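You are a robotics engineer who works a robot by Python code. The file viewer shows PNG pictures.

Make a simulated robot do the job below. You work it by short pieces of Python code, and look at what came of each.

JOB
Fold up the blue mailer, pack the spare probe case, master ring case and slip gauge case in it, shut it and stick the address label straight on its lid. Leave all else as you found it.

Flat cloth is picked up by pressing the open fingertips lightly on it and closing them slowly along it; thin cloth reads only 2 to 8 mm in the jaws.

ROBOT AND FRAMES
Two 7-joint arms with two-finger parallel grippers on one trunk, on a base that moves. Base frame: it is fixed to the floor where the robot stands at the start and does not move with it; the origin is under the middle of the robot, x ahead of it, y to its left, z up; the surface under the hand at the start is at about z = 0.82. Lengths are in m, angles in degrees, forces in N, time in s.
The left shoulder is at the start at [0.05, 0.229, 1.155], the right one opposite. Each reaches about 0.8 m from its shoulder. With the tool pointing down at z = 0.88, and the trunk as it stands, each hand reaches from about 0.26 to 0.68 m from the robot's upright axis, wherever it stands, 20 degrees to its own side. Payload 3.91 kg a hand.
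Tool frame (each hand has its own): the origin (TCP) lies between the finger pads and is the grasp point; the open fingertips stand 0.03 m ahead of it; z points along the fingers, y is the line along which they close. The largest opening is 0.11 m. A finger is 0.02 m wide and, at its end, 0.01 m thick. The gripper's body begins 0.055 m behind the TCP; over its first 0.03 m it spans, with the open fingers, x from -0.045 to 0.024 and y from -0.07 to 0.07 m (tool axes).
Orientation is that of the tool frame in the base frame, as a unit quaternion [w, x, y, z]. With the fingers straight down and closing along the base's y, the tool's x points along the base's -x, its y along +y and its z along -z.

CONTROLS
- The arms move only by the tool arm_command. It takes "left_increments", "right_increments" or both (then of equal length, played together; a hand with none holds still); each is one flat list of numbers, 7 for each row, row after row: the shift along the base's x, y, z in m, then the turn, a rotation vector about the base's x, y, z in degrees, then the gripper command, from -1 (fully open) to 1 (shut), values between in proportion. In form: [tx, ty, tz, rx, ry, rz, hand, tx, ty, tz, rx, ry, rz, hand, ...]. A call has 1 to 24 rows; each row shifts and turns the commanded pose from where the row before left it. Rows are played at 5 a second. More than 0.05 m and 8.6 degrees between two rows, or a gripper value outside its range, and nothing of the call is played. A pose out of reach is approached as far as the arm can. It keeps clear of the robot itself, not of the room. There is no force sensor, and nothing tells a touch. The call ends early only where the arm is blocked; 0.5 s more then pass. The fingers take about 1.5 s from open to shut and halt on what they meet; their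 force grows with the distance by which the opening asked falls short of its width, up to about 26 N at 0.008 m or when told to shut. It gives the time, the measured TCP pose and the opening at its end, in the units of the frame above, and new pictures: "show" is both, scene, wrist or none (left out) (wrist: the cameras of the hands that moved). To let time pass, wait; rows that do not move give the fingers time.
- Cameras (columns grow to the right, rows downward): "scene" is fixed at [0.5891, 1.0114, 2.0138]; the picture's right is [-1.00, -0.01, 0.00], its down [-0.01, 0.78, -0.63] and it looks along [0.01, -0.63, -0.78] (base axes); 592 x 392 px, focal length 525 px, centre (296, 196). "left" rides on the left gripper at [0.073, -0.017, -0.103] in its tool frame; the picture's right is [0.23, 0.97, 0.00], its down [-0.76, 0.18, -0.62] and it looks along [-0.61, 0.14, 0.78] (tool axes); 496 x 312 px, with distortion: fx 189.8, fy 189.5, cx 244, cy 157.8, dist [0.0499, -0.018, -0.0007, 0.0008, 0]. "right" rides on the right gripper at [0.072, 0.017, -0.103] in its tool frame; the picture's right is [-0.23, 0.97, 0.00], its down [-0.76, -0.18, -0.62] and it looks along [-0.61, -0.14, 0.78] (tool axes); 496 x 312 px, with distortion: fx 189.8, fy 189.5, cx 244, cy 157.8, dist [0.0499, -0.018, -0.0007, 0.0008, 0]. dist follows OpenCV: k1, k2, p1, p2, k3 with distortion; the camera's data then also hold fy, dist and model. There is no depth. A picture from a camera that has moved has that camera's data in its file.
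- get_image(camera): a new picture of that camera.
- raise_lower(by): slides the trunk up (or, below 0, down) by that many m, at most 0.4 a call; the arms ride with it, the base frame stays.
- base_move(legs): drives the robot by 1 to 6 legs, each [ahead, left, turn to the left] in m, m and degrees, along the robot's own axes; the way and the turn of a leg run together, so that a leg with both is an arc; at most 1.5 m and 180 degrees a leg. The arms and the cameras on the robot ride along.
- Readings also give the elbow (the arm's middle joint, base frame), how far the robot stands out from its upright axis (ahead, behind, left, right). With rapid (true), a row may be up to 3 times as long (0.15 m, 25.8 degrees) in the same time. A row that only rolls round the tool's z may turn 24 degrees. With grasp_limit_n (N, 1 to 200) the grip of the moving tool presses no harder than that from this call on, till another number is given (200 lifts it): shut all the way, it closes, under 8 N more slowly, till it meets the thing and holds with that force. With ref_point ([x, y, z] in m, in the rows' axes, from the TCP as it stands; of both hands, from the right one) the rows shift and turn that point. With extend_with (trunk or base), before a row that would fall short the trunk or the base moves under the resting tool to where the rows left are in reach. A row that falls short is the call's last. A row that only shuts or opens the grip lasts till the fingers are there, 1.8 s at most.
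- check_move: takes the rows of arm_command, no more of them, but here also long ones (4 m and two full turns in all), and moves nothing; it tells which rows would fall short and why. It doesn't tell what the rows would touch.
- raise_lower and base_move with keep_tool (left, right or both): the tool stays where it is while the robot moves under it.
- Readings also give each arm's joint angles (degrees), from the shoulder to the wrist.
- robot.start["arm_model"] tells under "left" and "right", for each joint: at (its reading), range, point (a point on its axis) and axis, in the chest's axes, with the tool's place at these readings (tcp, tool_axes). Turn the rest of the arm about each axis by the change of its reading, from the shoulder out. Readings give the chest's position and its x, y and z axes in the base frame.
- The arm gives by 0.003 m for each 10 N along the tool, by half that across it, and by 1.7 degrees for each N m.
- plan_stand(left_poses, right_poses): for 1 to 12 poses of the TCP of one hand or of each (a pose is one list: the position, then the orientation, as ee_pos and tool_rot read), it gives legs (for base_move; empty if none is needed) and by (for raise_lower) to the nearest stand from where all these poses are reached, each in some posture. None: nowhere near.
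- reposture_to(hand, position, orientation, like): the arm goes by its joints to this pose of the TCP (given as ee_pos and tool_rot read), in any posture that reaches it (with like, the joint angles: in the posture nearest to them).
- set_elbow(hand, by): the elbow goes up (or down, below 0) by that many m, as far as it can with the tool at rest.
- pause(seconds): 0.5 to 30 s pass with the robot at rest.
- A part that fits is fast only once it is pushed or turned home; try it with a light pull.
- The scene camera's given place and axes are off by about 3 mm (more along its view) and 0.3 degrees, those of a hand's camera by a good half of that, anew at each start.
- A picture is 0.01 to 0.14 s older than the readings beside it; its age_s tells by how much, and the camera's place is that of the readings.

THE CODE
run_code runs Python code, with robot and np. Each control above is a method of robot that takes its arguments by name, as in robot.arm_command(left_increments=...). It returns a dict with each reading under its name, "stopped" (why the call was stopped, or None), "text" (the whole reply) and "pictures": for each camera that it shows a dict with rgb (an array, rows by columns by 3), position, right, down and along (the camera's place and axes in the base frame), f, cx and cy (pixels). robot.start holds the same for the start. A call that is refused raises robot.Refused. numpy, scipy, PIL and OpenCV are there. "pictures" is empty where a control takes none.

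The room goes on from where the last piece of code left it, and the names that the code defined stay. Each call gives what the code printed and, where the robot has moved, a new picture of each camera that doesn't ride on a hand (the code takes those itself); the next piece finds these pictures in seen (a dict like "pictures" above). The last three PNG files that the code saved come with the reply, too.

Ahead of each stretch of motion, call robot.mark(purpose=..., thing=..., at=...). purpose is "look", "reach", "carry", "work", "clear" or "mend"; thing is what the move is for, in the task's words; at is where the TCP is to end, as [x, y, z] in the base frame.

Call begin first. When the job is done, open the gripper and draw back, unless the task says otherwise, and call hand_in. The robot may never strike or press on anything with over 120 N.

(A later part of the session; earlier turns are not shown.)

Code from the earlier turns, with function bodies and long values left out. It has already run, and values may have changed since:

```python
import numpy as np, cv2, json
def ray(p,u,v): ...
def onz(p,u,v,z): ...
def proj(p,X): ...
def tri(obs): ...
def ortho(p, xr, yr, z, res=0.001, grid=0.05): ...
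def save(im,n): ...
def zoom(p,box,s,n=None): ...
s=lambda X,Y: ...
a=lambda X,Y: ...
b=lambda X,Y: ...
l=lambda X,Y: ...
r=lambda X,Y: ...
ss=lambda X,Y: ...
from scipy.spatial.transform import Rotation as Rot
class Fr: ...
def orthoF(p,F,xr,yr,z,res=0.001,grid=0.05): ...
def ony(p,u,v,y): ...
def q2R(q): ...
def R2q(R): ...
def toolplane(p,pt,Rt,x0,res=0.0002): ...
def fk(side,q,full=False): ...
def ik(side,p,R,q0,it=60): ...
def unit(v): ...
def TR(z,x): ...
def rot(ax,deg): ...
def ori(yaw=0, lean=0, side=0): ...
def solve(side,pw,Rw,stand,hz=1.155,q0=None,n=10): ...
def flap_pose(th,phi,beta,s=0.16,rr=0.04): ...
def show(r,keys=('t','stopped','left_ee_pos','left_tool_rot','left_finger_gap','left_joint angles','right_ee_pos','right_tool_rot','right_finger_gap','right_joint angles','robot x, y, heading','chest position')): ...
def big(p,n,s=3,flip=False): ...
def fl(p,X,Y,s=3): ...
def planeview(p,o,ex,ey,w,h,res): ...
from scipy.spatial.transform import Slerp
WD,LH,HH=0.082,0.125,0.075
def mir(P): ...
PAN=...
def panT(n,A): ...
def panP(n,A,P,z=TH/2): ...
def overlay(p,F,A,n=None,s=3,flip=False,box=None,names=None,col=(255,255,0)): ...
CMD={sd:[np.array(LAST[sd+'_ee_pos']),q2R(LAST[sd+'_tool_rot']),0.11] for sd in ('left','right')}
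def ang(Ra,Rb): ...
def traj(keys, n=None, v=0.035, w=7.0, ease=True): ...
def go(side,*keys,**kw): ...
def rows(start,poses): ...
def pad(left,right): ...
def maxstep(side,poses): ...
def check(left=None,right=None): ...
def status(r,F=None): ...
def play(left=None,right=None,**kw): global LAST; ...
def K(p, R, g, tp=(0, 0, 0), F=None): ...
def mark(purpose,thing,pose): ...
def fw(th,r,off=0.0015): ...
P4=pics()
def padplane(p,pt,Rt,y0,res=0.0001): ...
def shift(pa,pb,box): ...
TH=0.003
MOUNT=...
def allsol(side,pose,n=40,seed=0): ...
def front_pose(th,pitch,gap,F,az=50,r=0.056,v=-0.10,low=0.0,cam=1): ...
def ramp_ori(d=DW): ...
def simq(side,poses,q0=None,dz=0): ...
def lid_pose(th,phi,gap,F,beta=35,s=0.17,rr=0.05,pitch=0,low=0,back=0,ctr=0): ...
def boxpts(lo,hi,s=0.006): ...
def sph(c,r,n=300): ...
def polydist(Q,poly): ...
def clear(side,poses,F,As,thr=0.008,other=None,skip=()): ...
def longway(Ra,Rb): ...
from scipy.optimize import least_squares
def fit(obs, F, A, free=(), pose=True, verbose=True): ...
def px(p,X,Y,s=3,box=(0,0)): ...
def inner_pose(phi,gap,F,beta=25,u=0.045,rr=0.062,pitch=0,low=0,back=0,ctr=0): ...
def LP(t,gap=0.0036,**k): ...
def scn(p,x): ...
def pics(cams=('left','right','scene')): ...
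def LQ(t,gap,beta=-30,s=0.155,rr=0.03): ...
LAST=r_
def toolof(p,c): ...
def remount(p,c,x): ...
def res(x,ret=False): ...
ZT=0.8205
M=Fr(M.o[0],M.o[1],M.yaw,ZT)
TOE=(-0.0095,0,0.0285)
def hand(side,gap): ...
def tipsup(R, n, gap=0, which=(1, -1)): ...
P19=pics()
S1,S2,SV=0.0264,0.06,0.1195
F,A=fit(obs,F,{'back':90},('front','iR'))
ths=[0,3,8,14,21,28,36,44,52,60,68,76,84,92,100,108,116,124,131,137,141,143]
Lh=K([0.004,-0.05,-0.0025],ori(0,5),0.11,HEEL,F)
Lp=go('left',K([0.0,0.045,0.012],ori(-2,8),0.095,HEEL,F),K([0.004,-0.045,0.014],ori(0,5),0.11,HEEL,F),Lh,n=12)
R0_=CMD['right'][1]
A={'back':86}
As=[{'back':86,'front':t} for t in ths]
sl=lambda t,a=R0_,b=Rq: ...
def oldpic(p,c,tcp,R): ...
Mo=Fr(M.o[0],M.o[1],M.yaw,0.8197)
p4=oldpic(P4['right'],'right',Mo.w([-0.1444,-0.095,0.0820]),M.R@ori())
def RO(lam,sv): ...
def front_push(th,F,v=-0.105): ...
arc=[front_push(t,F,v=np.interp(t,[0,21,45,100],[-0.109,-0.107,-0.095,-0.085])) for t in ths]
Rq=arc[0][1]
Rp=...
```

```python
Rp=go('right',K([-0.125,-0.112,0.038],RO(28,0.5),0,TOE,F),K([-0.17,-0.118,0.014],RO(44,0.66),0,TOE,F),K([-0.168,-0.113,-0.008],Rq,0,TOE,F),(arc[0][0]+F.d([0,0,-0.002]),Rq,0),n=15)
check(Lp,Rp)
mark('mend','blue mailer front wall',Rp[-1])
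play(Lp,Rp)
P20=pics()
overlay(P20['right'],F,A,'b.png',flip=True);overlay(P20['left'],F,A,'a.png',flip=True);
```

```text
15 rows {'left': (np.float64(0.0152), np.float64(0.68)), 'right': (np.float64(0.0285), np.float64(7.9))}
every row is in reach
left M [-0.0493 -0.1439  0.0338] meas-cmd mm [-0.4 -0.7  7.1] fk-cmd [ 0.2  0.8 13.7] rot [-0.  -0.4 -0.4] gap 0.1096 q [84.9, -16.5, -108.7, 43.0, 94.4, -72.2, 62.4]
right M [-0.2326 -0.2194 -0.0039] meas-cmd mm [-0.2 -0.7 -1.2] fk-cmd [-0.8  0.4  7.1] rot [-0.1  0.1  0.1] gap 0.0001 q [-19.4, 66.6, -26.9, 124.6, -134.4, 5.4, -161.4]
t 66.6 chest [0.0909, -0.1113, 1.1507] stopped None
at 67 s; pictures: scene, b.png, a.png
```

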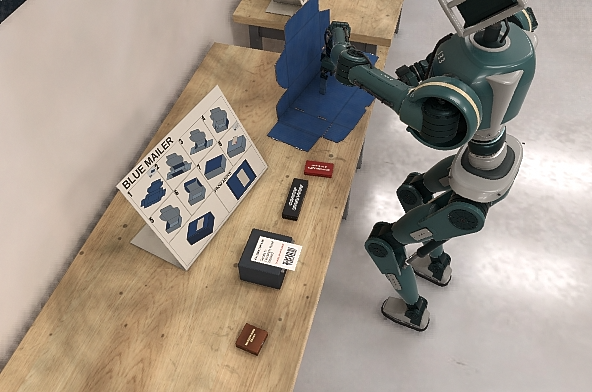

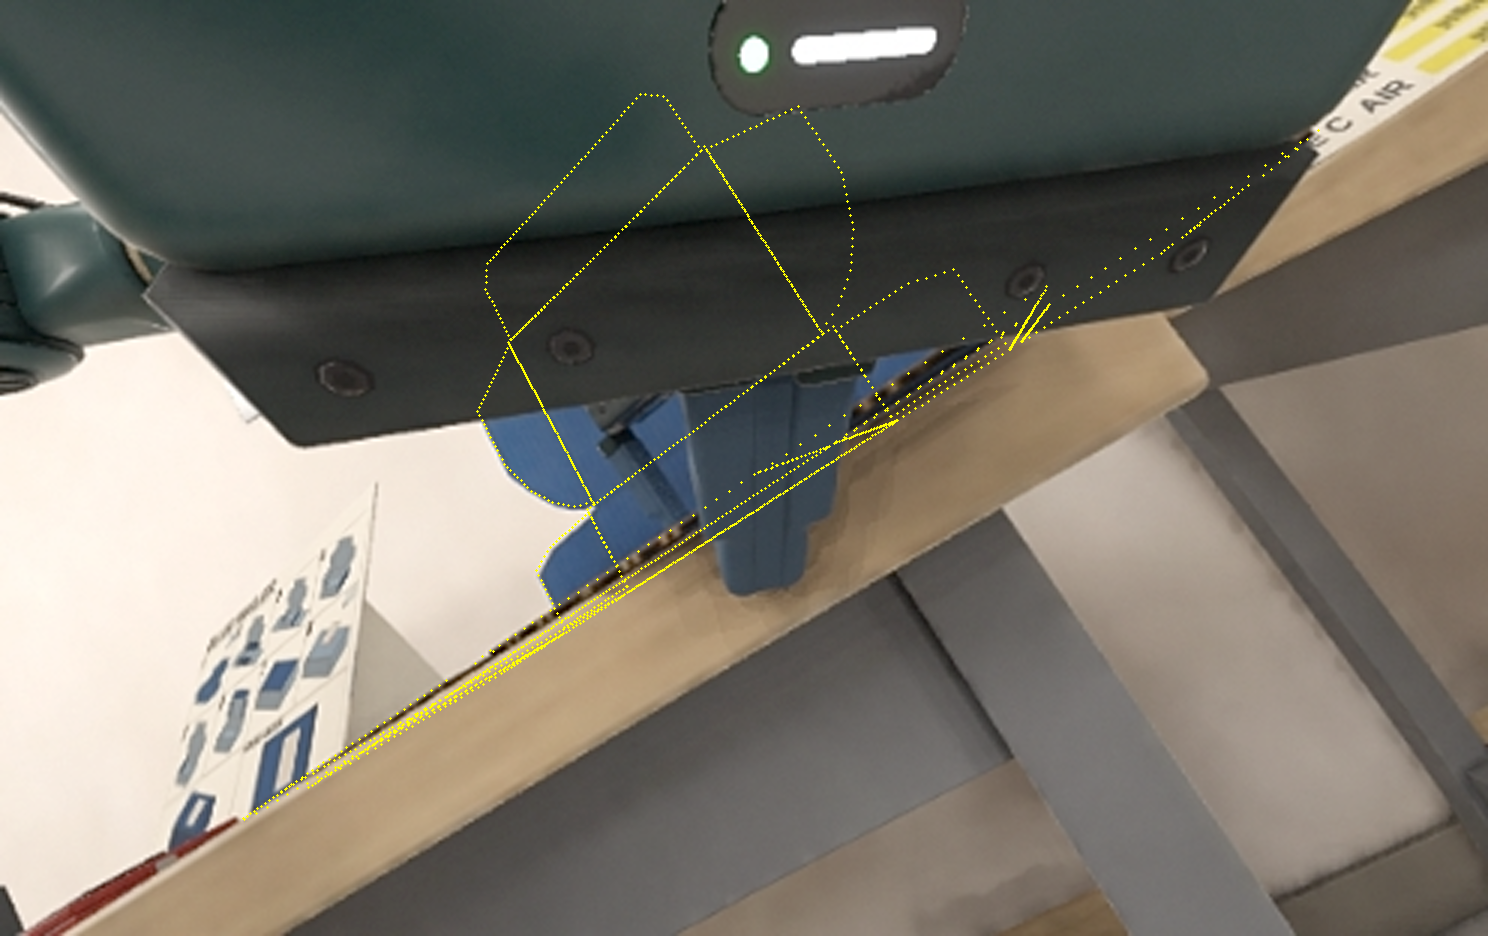

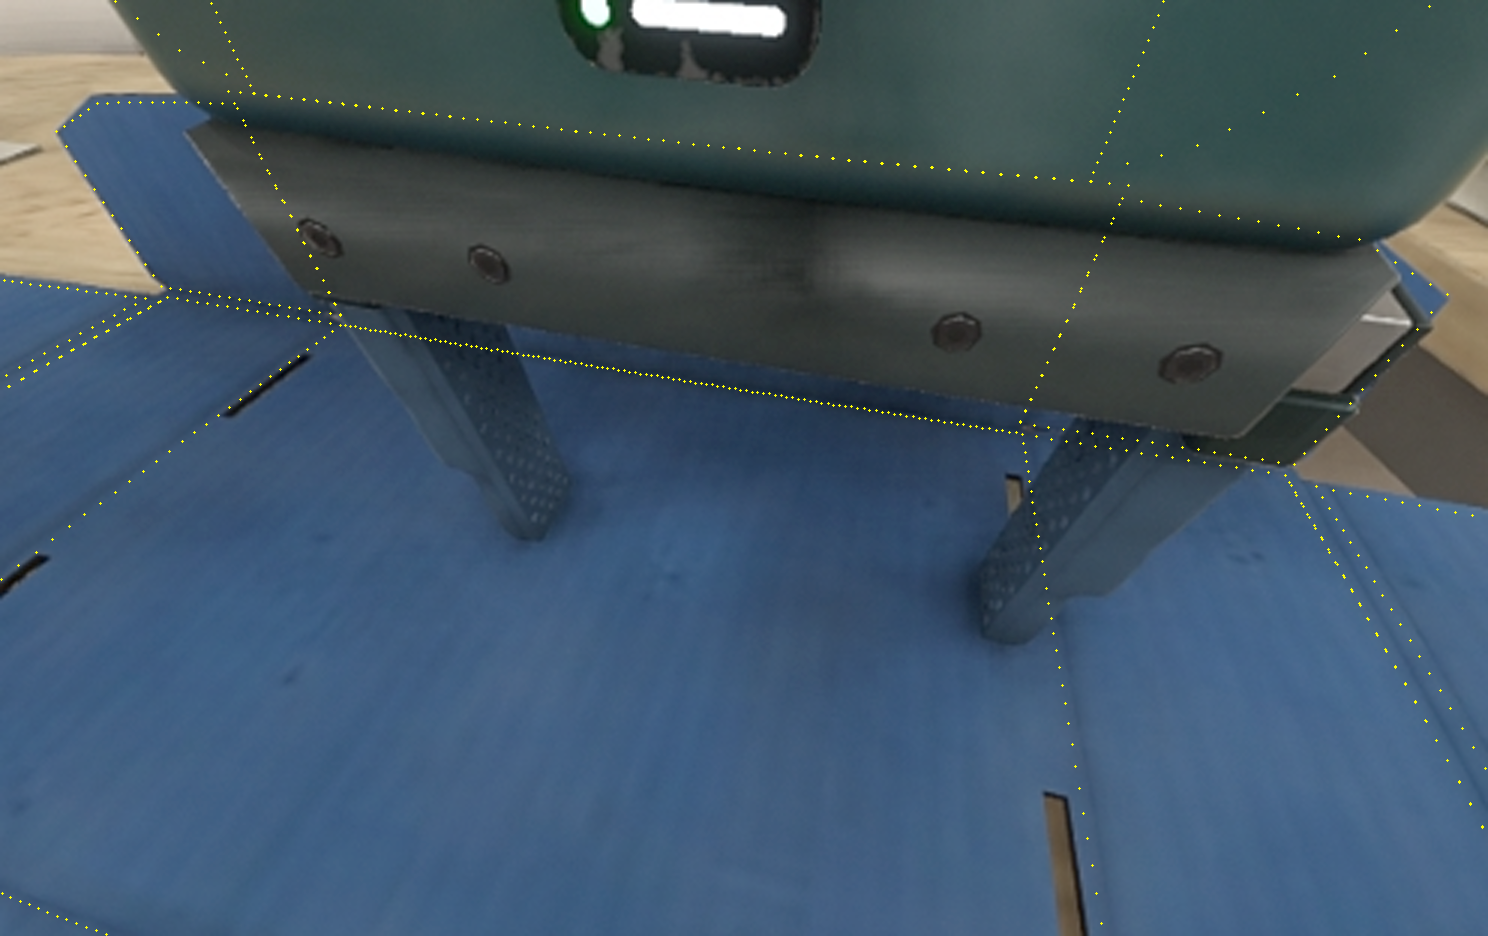

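```python
mark('work','blue mailer front wall',arc[-1])
play(None,arc[1:10])
P21=pics()
A={'back':86,'front':60}
overlay(P21['right'],F,A,'b.png',flip=True);overlay(P21['left'],F,A,'a.png',flip=True);
```

```text
left M [-0.0452 -0.1424  0.0379] meas-cmd mm [ 3.7  0.9 11.2] fk-cmd [ 3.8  1.6 18. ] rot [ 0.1 -0.9 -0.1] gap 0.1096 q [85.3, -16.4, -108.5, 42.9, 94.2, -72.3, 62.5]
right M [-0.1994 -0.202   0.0521] meas-cmd mm [-1.3  0.2 -2.3] fk-cmd [-2.4  0.1  4.7] rot [-0.1  0.5  0.3] gap 0.0001 q [-10.2, 65.9, -25.1, 129.9, -133.4, 16.9, -155.4]
t 68.8 chest [0.0909, -0.1109, 1.151] stopped None
at 69 s; pictures: scene, b.png, a.png
```

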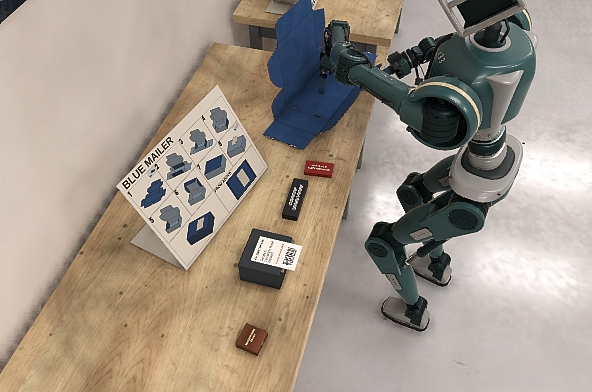

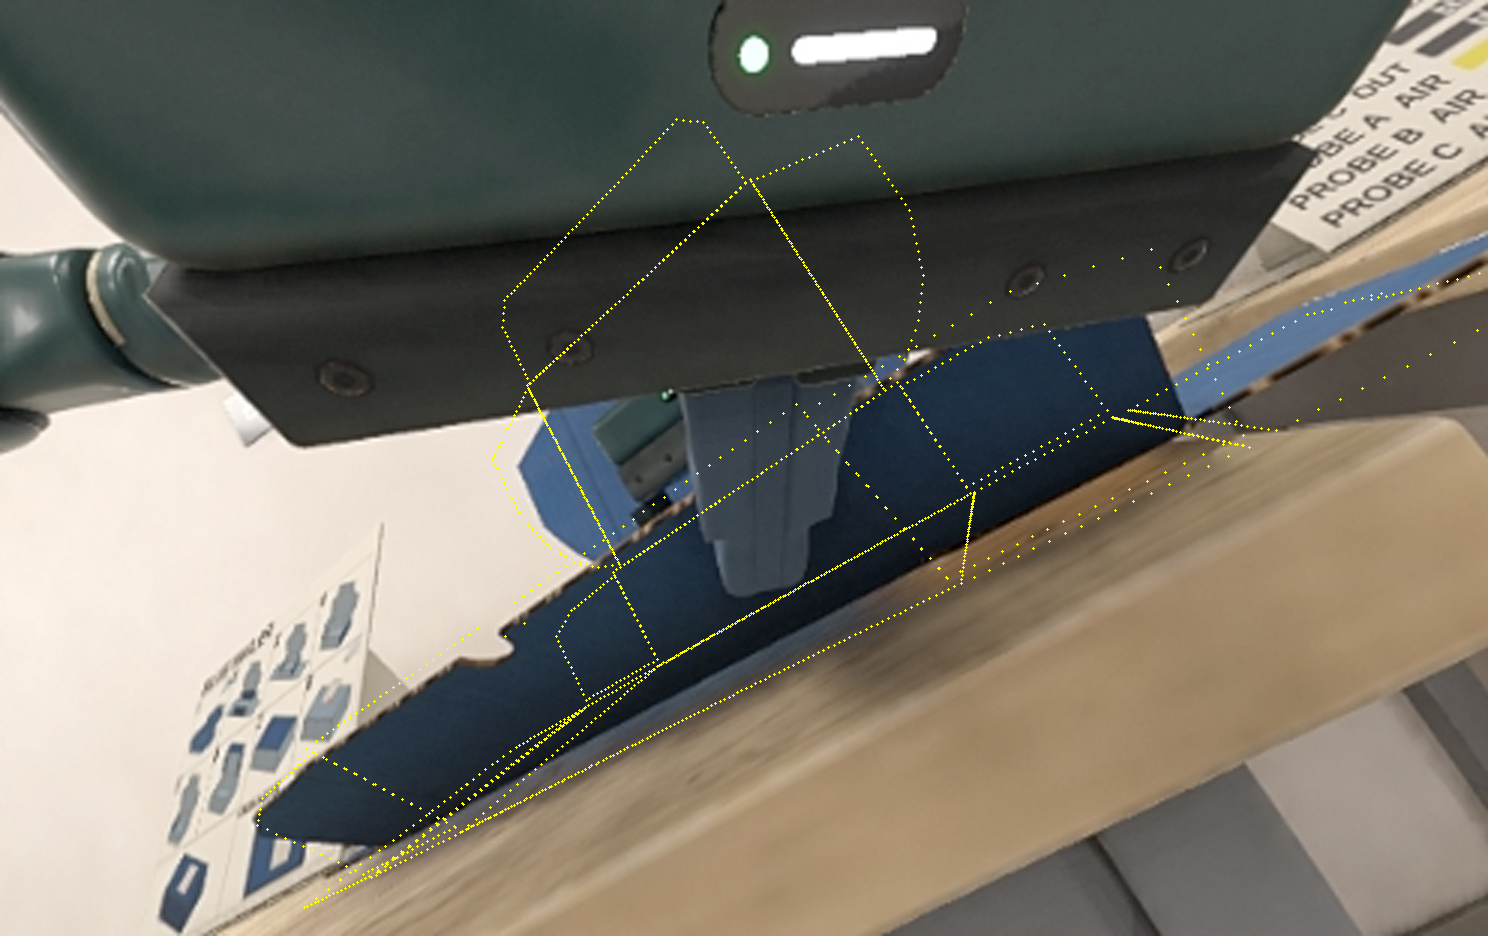

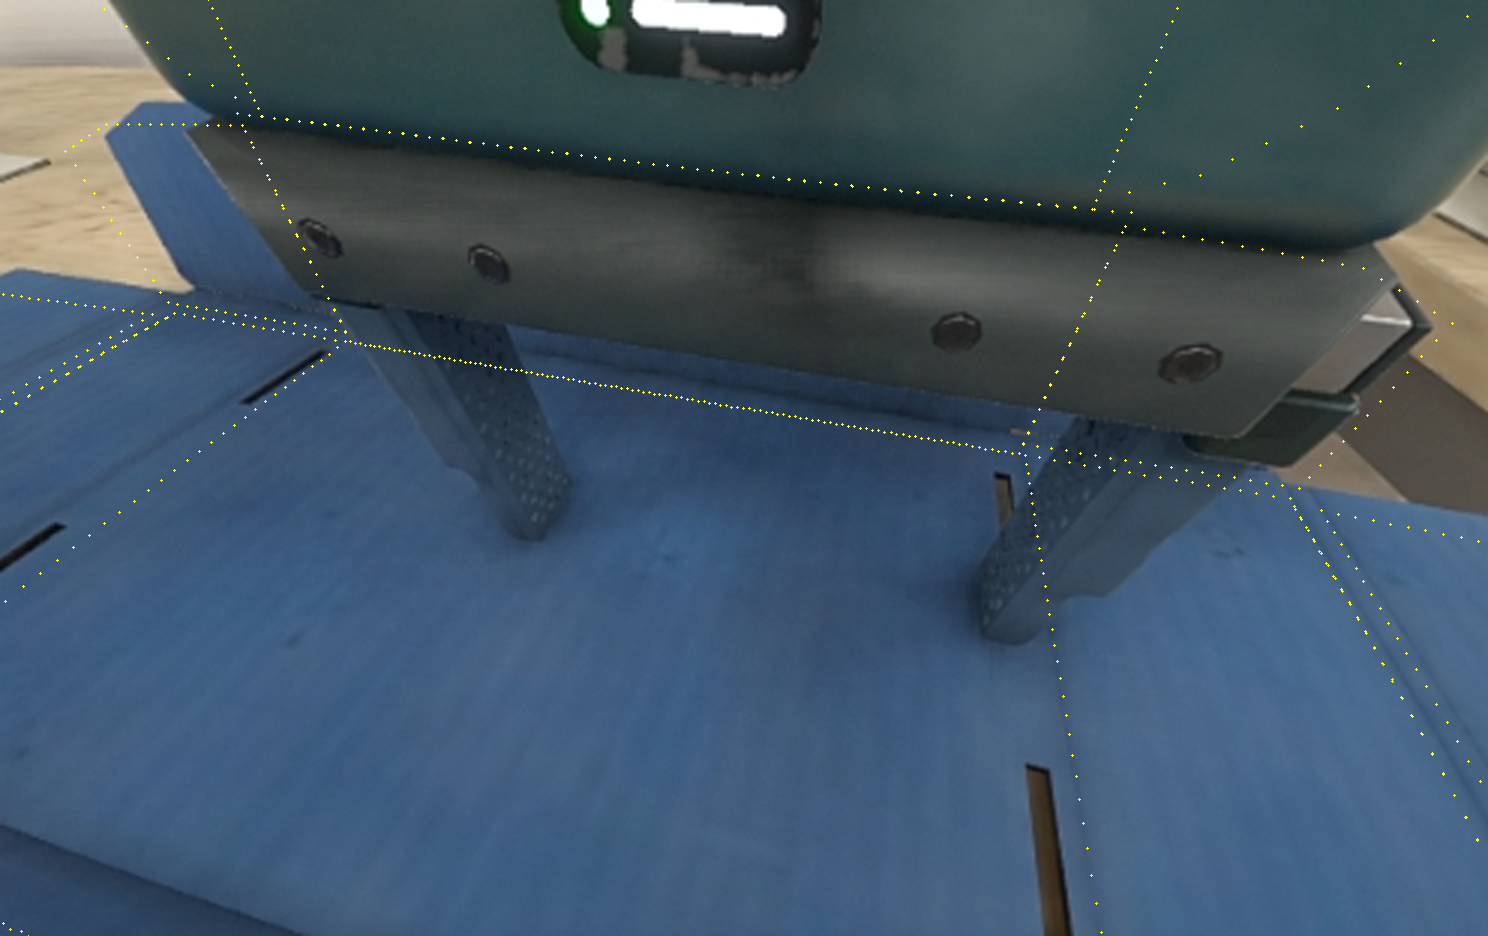

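```python
class Fr6(Fr):
    def __init__(s,o,R): s.o=np.array(o); s.R=R; s.yaw=np.degrees(np.arctan2(R[1,0],R[0,0]))
def fit6(obs,F,A,free=(),extra=None):
    def mk(x):
        Ax=dict(A); Ax.update({k:A.get(k,0)+x[6+i] for i,k in enumerate(free)})
        return Fr6(F.o+F.R@x[:3]/1000,F.R@Rot.from_rotvec(np.radians(x[3:6])).as_matrix()),Ax
    def res(x):
        Fx,Ax=mk(x); out=[]
        for o in obs:
            X=Fx.w(panP(o[3],Ax,o[4],o[5] if len(o)>5 else TH/2))[0]; c,d=ray(*o[:3]); e=X-c; e=e-d*(e@d)
            out+=list(e*1000*(1 if 'dist' in o[0] else 0.3))
        return np.r_[out,x*1e-3,extra(Fx,Ax) if extra else []]
    s_=least_squares(res,np.zeros(6+len(free))); Fx,Ax=mk(s_.x)
    print('shift mm',s_.x[:3].round(1),'rot',s_.x[3:6].round(2),{k:round(Ax[k],1) for k in free},'res',np.linalg.norm(s_.fun[:3*len(obs)].reshape(-1,3),axis=1).round(1))
    return Fx,Ax
L=P21['left'];R=P21['right']
obs=[(*fl(L,1038,766),'base',(-S1,-SV),TH),(*fl(L,1002,475),'base',(S2,-SV),TH),(*fl(L,246,402),'base',(S1,SV),TH),(*fl(L,325,353),'base',(S2,SV),TH),(*fl(L,60,524),'base',(-S1,SV),TH),(*fl(L,15,269),'iL',(0.0755,0.2806),TH),(*fl(L,105,135),'eBL',(0.138,0.2),TH),
(*fl(R,500,633),'front',(-0.156,-0.011)),(*fl(R,457,661),'front',(-0.156,0.011)),(*fl(R,256,822),'eFL',(-0.138,0.2)),(*fl(R,1185,425),'eFR',(-0.088,-0.2),0)]
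Ft,At=fit6(obs,F,{'back':86,'front':50},('front','back'))
print('corners z mm',[round((Ft.w([a_,b_,0])[2]-ZT)*1000,1) for a_ in (-WD,WD) for b_ in (-LH,LH)])
pr=np.array(LAST['right_ee_pos']); Rr_=q2R(LAST['right_tool_rot']); Rn,tn=panT('front',At)
print(((Ft.l(pr+np.array([[x,y,0.0285] for x in(-0.0095,0.0095) for y in(-0.008,0.008)])@Rr_.T)-tn)@Rn).round(4))
print(Ft.l(np.array(LAST['left_ee_pos'])+np.array([[0.0095,y,0.0285] for y in(-0.058,0.058)])@q2R(LAST['left_tool_rot']).T).round(4))
overlay(P21['right'],Ft,At,'b.png',flip=True);overlay(P21['left'],Ft,At,'a.png',flip=True);overlay(P21['scene'],Ft,At,'c.png',s=6,box=(180,0,430,200));
```

```text
shift mm [10.5  4.4  4.1] rot [ 0.73  3.77 -0.66] {'front': np.float64(38.9), 'back': np.float64(84.9)} res [0.3 1.2 0.8 1.2 1.2 0.8 1.2 0.9 1.  2.2 1.7]
corners z mm [np.float64(8.0), np.float64(11.1), np.float64(-2.8), np.float64(0.3)]
[[-0.1342 -0.1036  0.001 ]
 [-0.144  -0.0911 -0.0008]
 [-0.1313 -0.1039 -0.0178]
 [-0.1411 -0.0915 -0.0196]]
[[-0.0015 -0.1114  0.0056]
 [-0.0026  0.0046  0.0043]]
at 69 s; pictures: b.png, a.png, c.png
```

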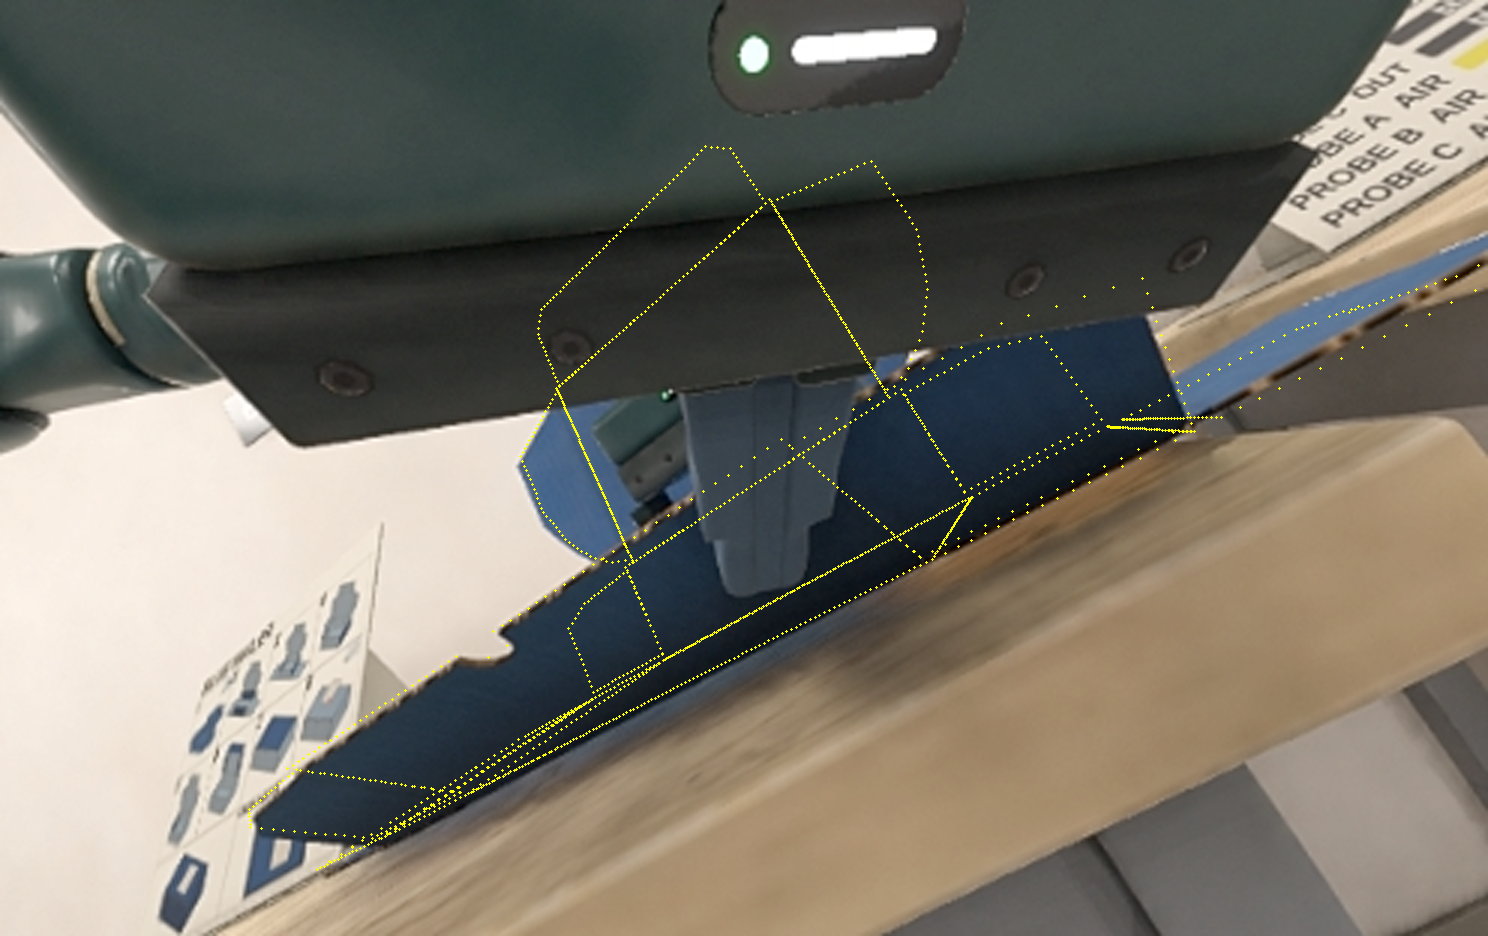

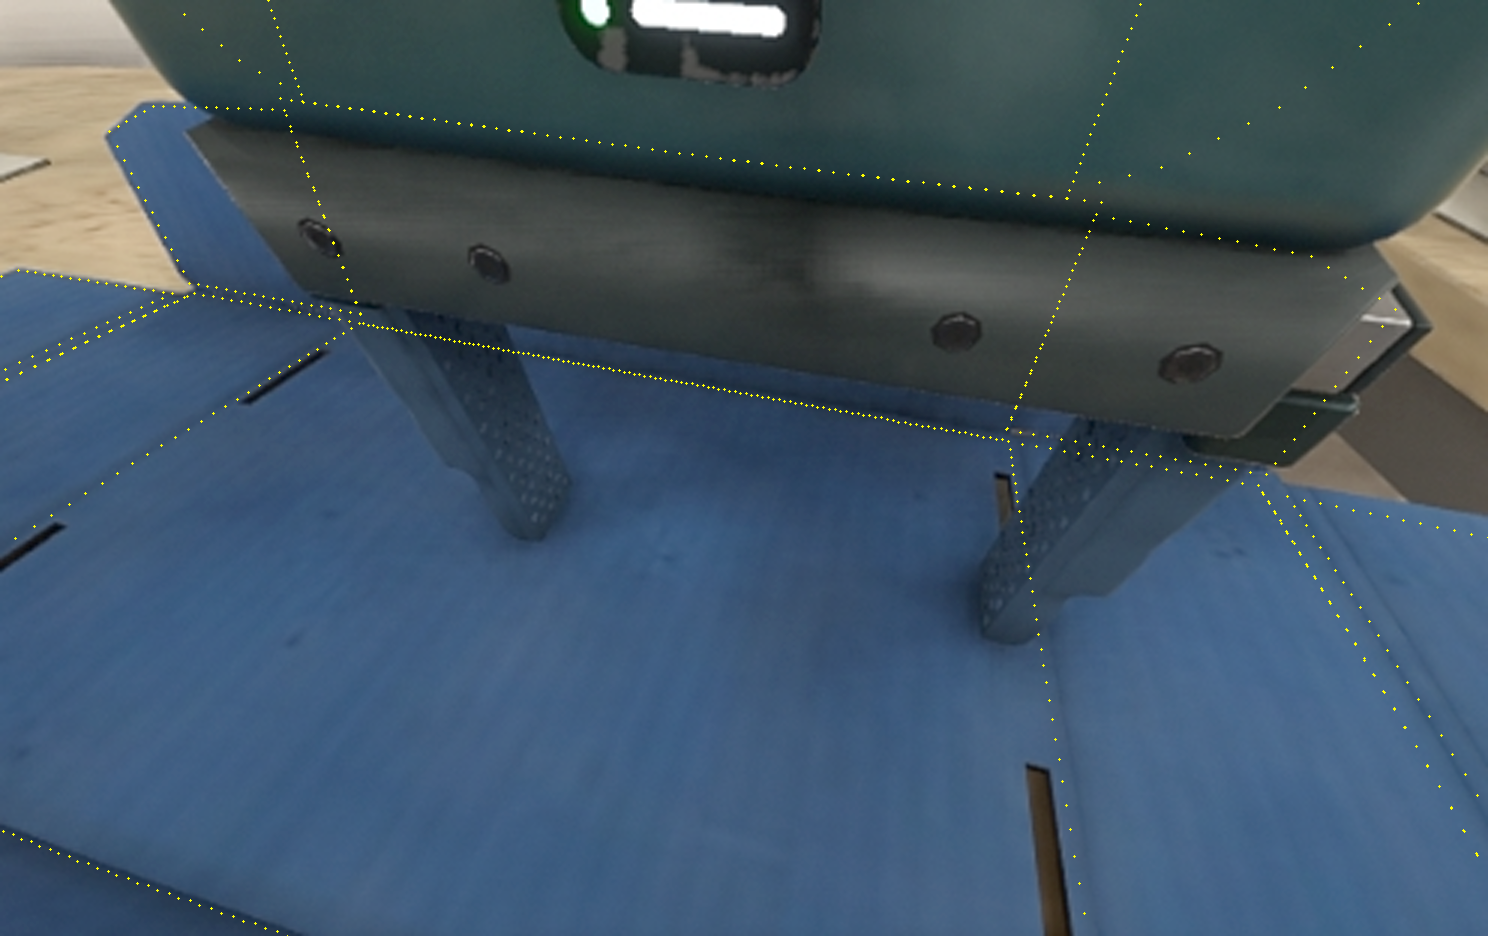

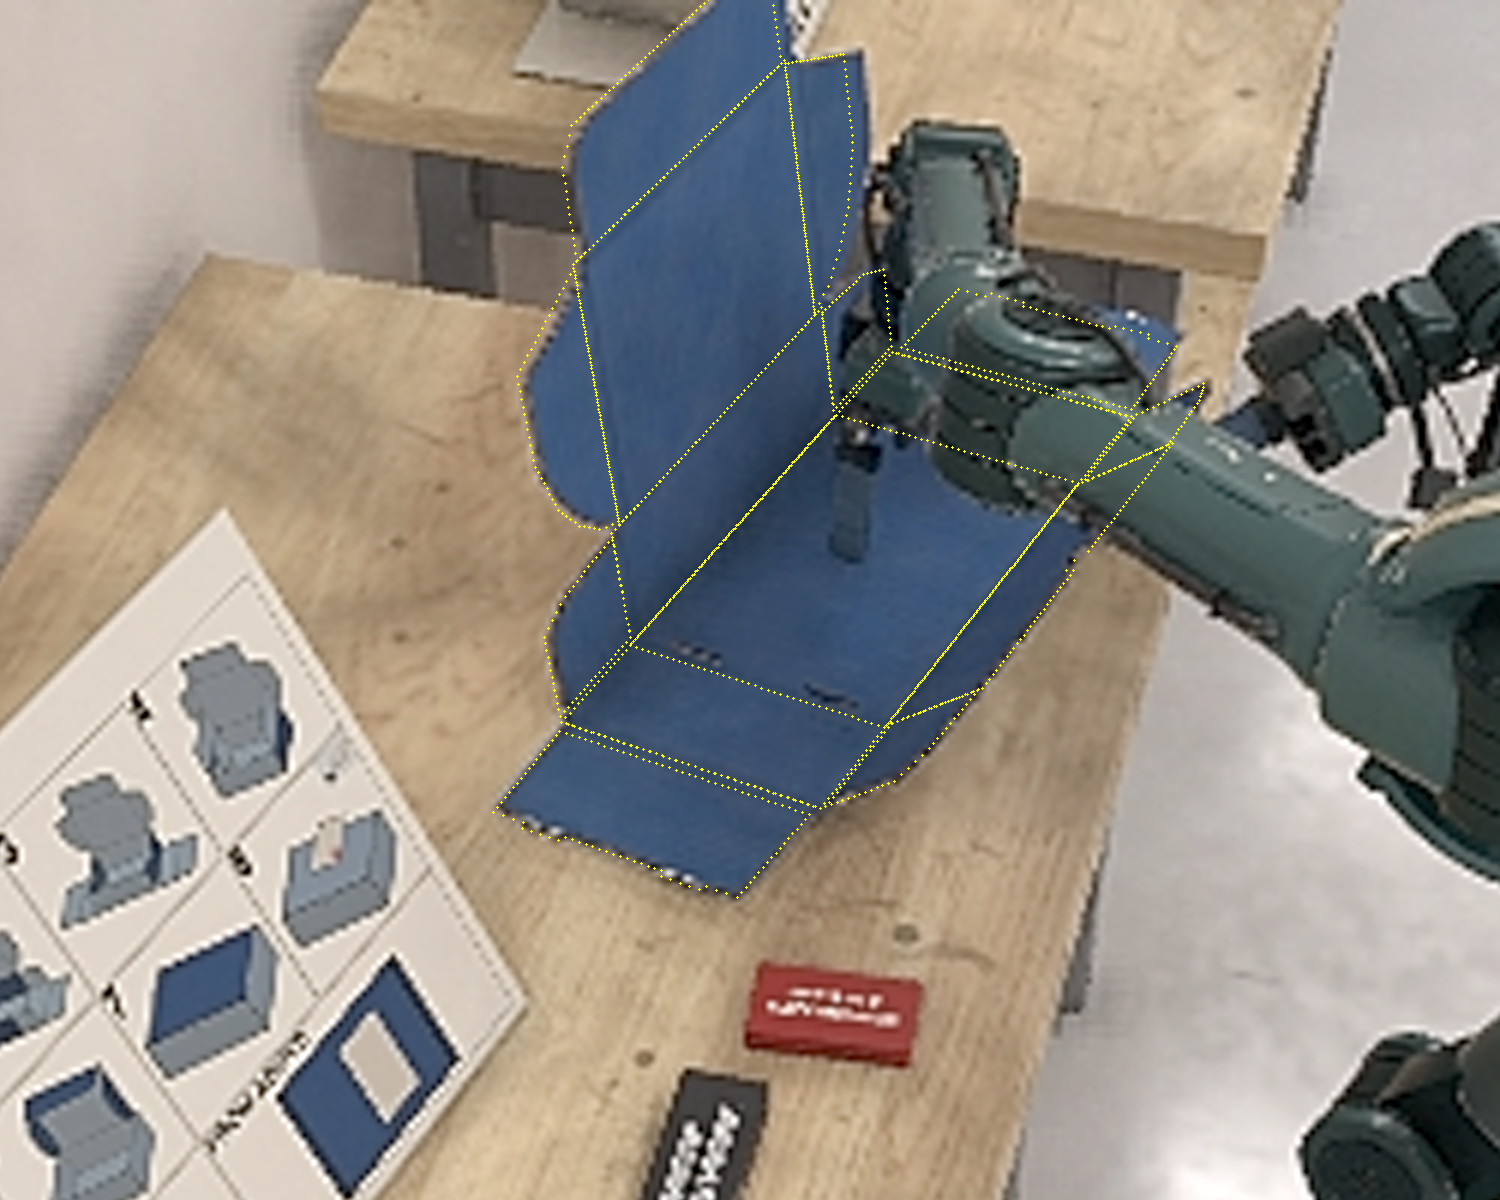

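```python
F=Fr(*F.w([0.009,0.003,0])[:2],F.yaw-0.5,ZT)
ths2=[58,65,72,79,86,93,100,106]
arc=[front_push(t,F,v=np.interp(t,[50,90],[-0.093,-0.08])) for t in ths2]
Lh=(CMD['left'][0]+[0,0,-0.002],CMD['left'][1],0.11)
print(F.l(CMD['right'][0]),F.l(arc[0][0]))
clear('right',arc,F,[{'back':86,'front':t} for t in ths2],0.012,[Lh],skip=('front',))
play([Lh],arc)
P22=pics()
A={'back':86,'front':106}
overlay(P22['right'],F,A,'b.png',flip=True);overlay(P22['left'],F,A,'a.png',flip=True);
```

```text
[-0.14582087 -0.11421959  0.05443586] [-0.13937028 -0.10807     0.05337931]
   right ('f-', 'eFR') rows 0 - 1 min (0, 6)
left M [-0.0477 -0.1441  0.0338] meas-cmd mm [ 1.2 -0.8  9.1] fk-cmd [ 2.2  0.8 15.6] rot [ 0.1 -0.9 -0.2] gap 0.1096 q [84.8, -16.6, -108.7, 42.6, 94.2, -72.0, 62.3]
right M [-0.1508 -0.1864  0.061 ] meas-cmd mm [-3.3 -0.5 -2. ] fk-cmd [-2.7 -1.   5.4] rot [-0.   0.3  0.6] gap 0.0001 q [3.5, 57.0, -30.3, 124.8, -132.7, 26.2, -157.1]
t 70.9 chest [0.0905, -0.1111, 1.151] stopped None
at 71 s; pictures: scene, b.png, a.png
```

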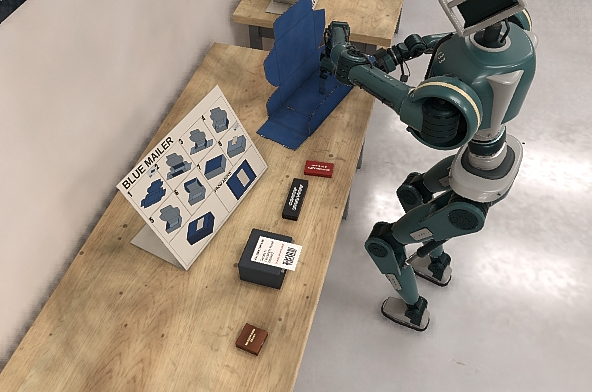

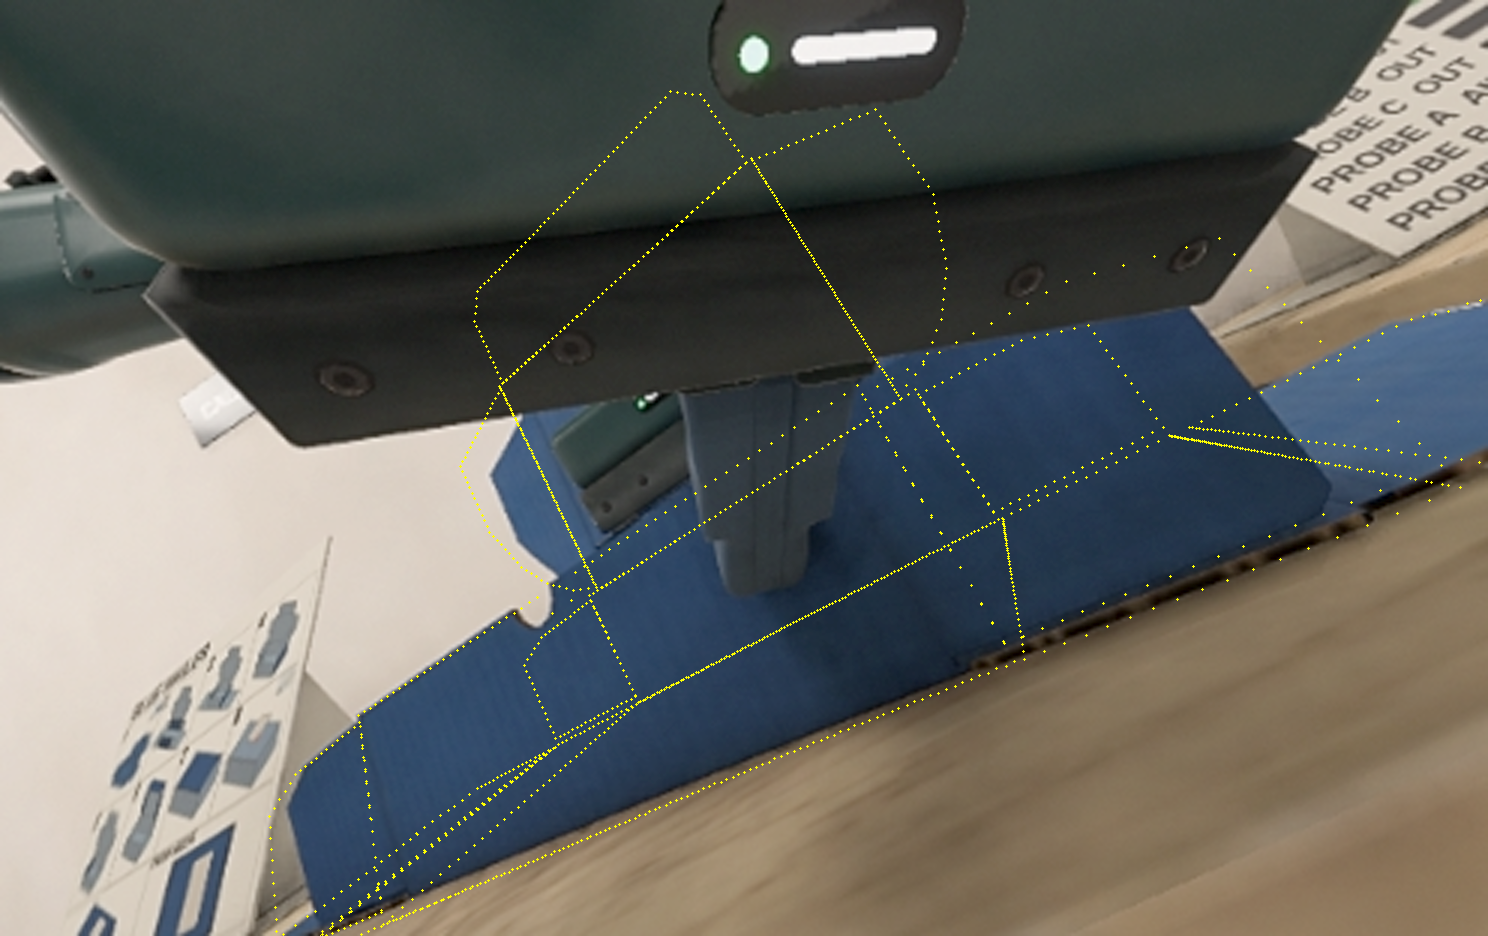

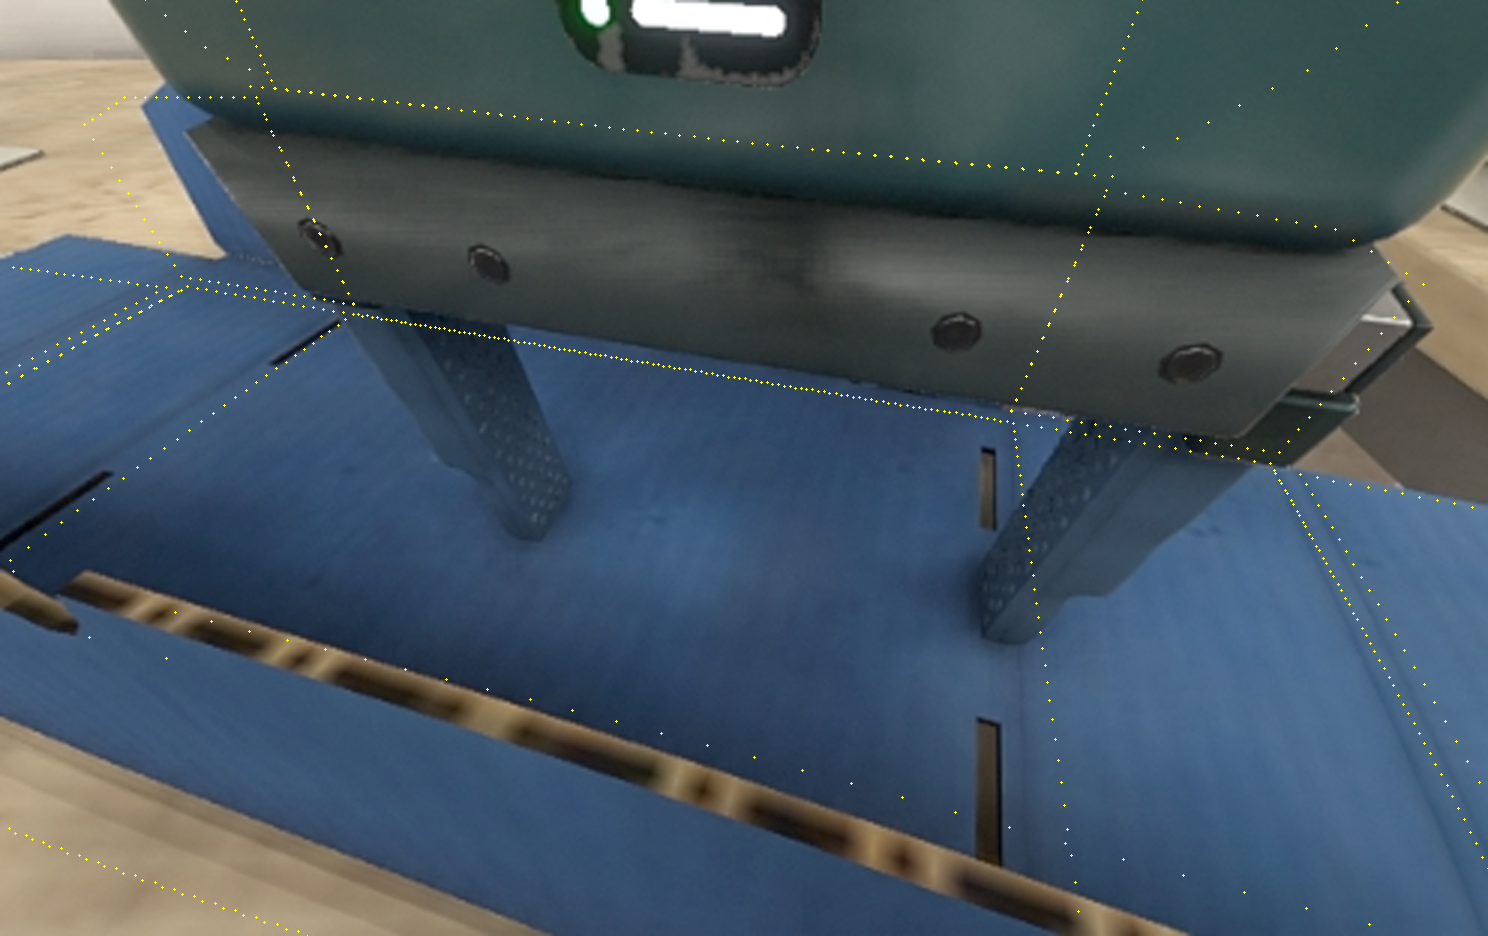

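```python
import inspect
print(F.o, F.R, M.l(F.o))
```

```text
[ 0.50514228 -0.43174836  0.8205    ] [[ 0.87289278  0.48791208  0.        ]
 [-0.48791208  0.87289278 -0.        ]
 [-0.          0.          1.        ]] [-0.05054881 -0.09027428  0.        ]
at 71 s; pictures: none, as the robot has not moved
```

```python
P23=pics()
obs=[fl(P22['left'],988,719)+('base',(-S1,-SV)),fl(P22['left'],988,450)+('base',(S2,-SV)),fl(P22['left'],989,529)+('base',(S1,-SV)),fl(P22['left'],108,473)+('base',(-S1,SV)),fl(P22['left'],274,364)+('base',(S1,SV)),fl(P22['left'],68,236)+('iL',(0.0755,0.2806)),fl(P22['left'],141,106)+('eBL',(0.138,0.2)),
fl(P22['right'],551,582)+('front',(-0.156,-0.011)),fl(P22['right'],514,612)+('front',(-0.156,0.011)),fl(P22['right'],288,805)+('eFL',(-0.138,0.2))]
F2,A2=fit(obs,F,{'back':85,'front':90},free=('back','front'))
overlay(P23['left'],F2,A2,'a.png',flip=True);overlay(P23['right'],F2,A2,'b.png',flip=True);overlay(P23['scene'],F2,A2,'c.png',s=6,box=(180,0,430,200))
print(PAN.keys())
```

```text
in M: [-0.0379 -0.0834  0.    ] dyaw -3.82 {'back': np.float64(85.6), 'front': np.float64(95.4)} res mm [0.6 0.8 1.1 1.5 1.5 1.4 1.9 0.2 1.2 0.4]
dict_keys(['base', 'front', 'back', 'lid', 'tuck', 'eBL', 'eFL', 'fL', 'sL', 'tL', 'iL', 'eBR', 'eFR', 'fR', 'sR', 'tR', 'iR'])
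at 71 s; pictures: a.png, b.png, c.png
```

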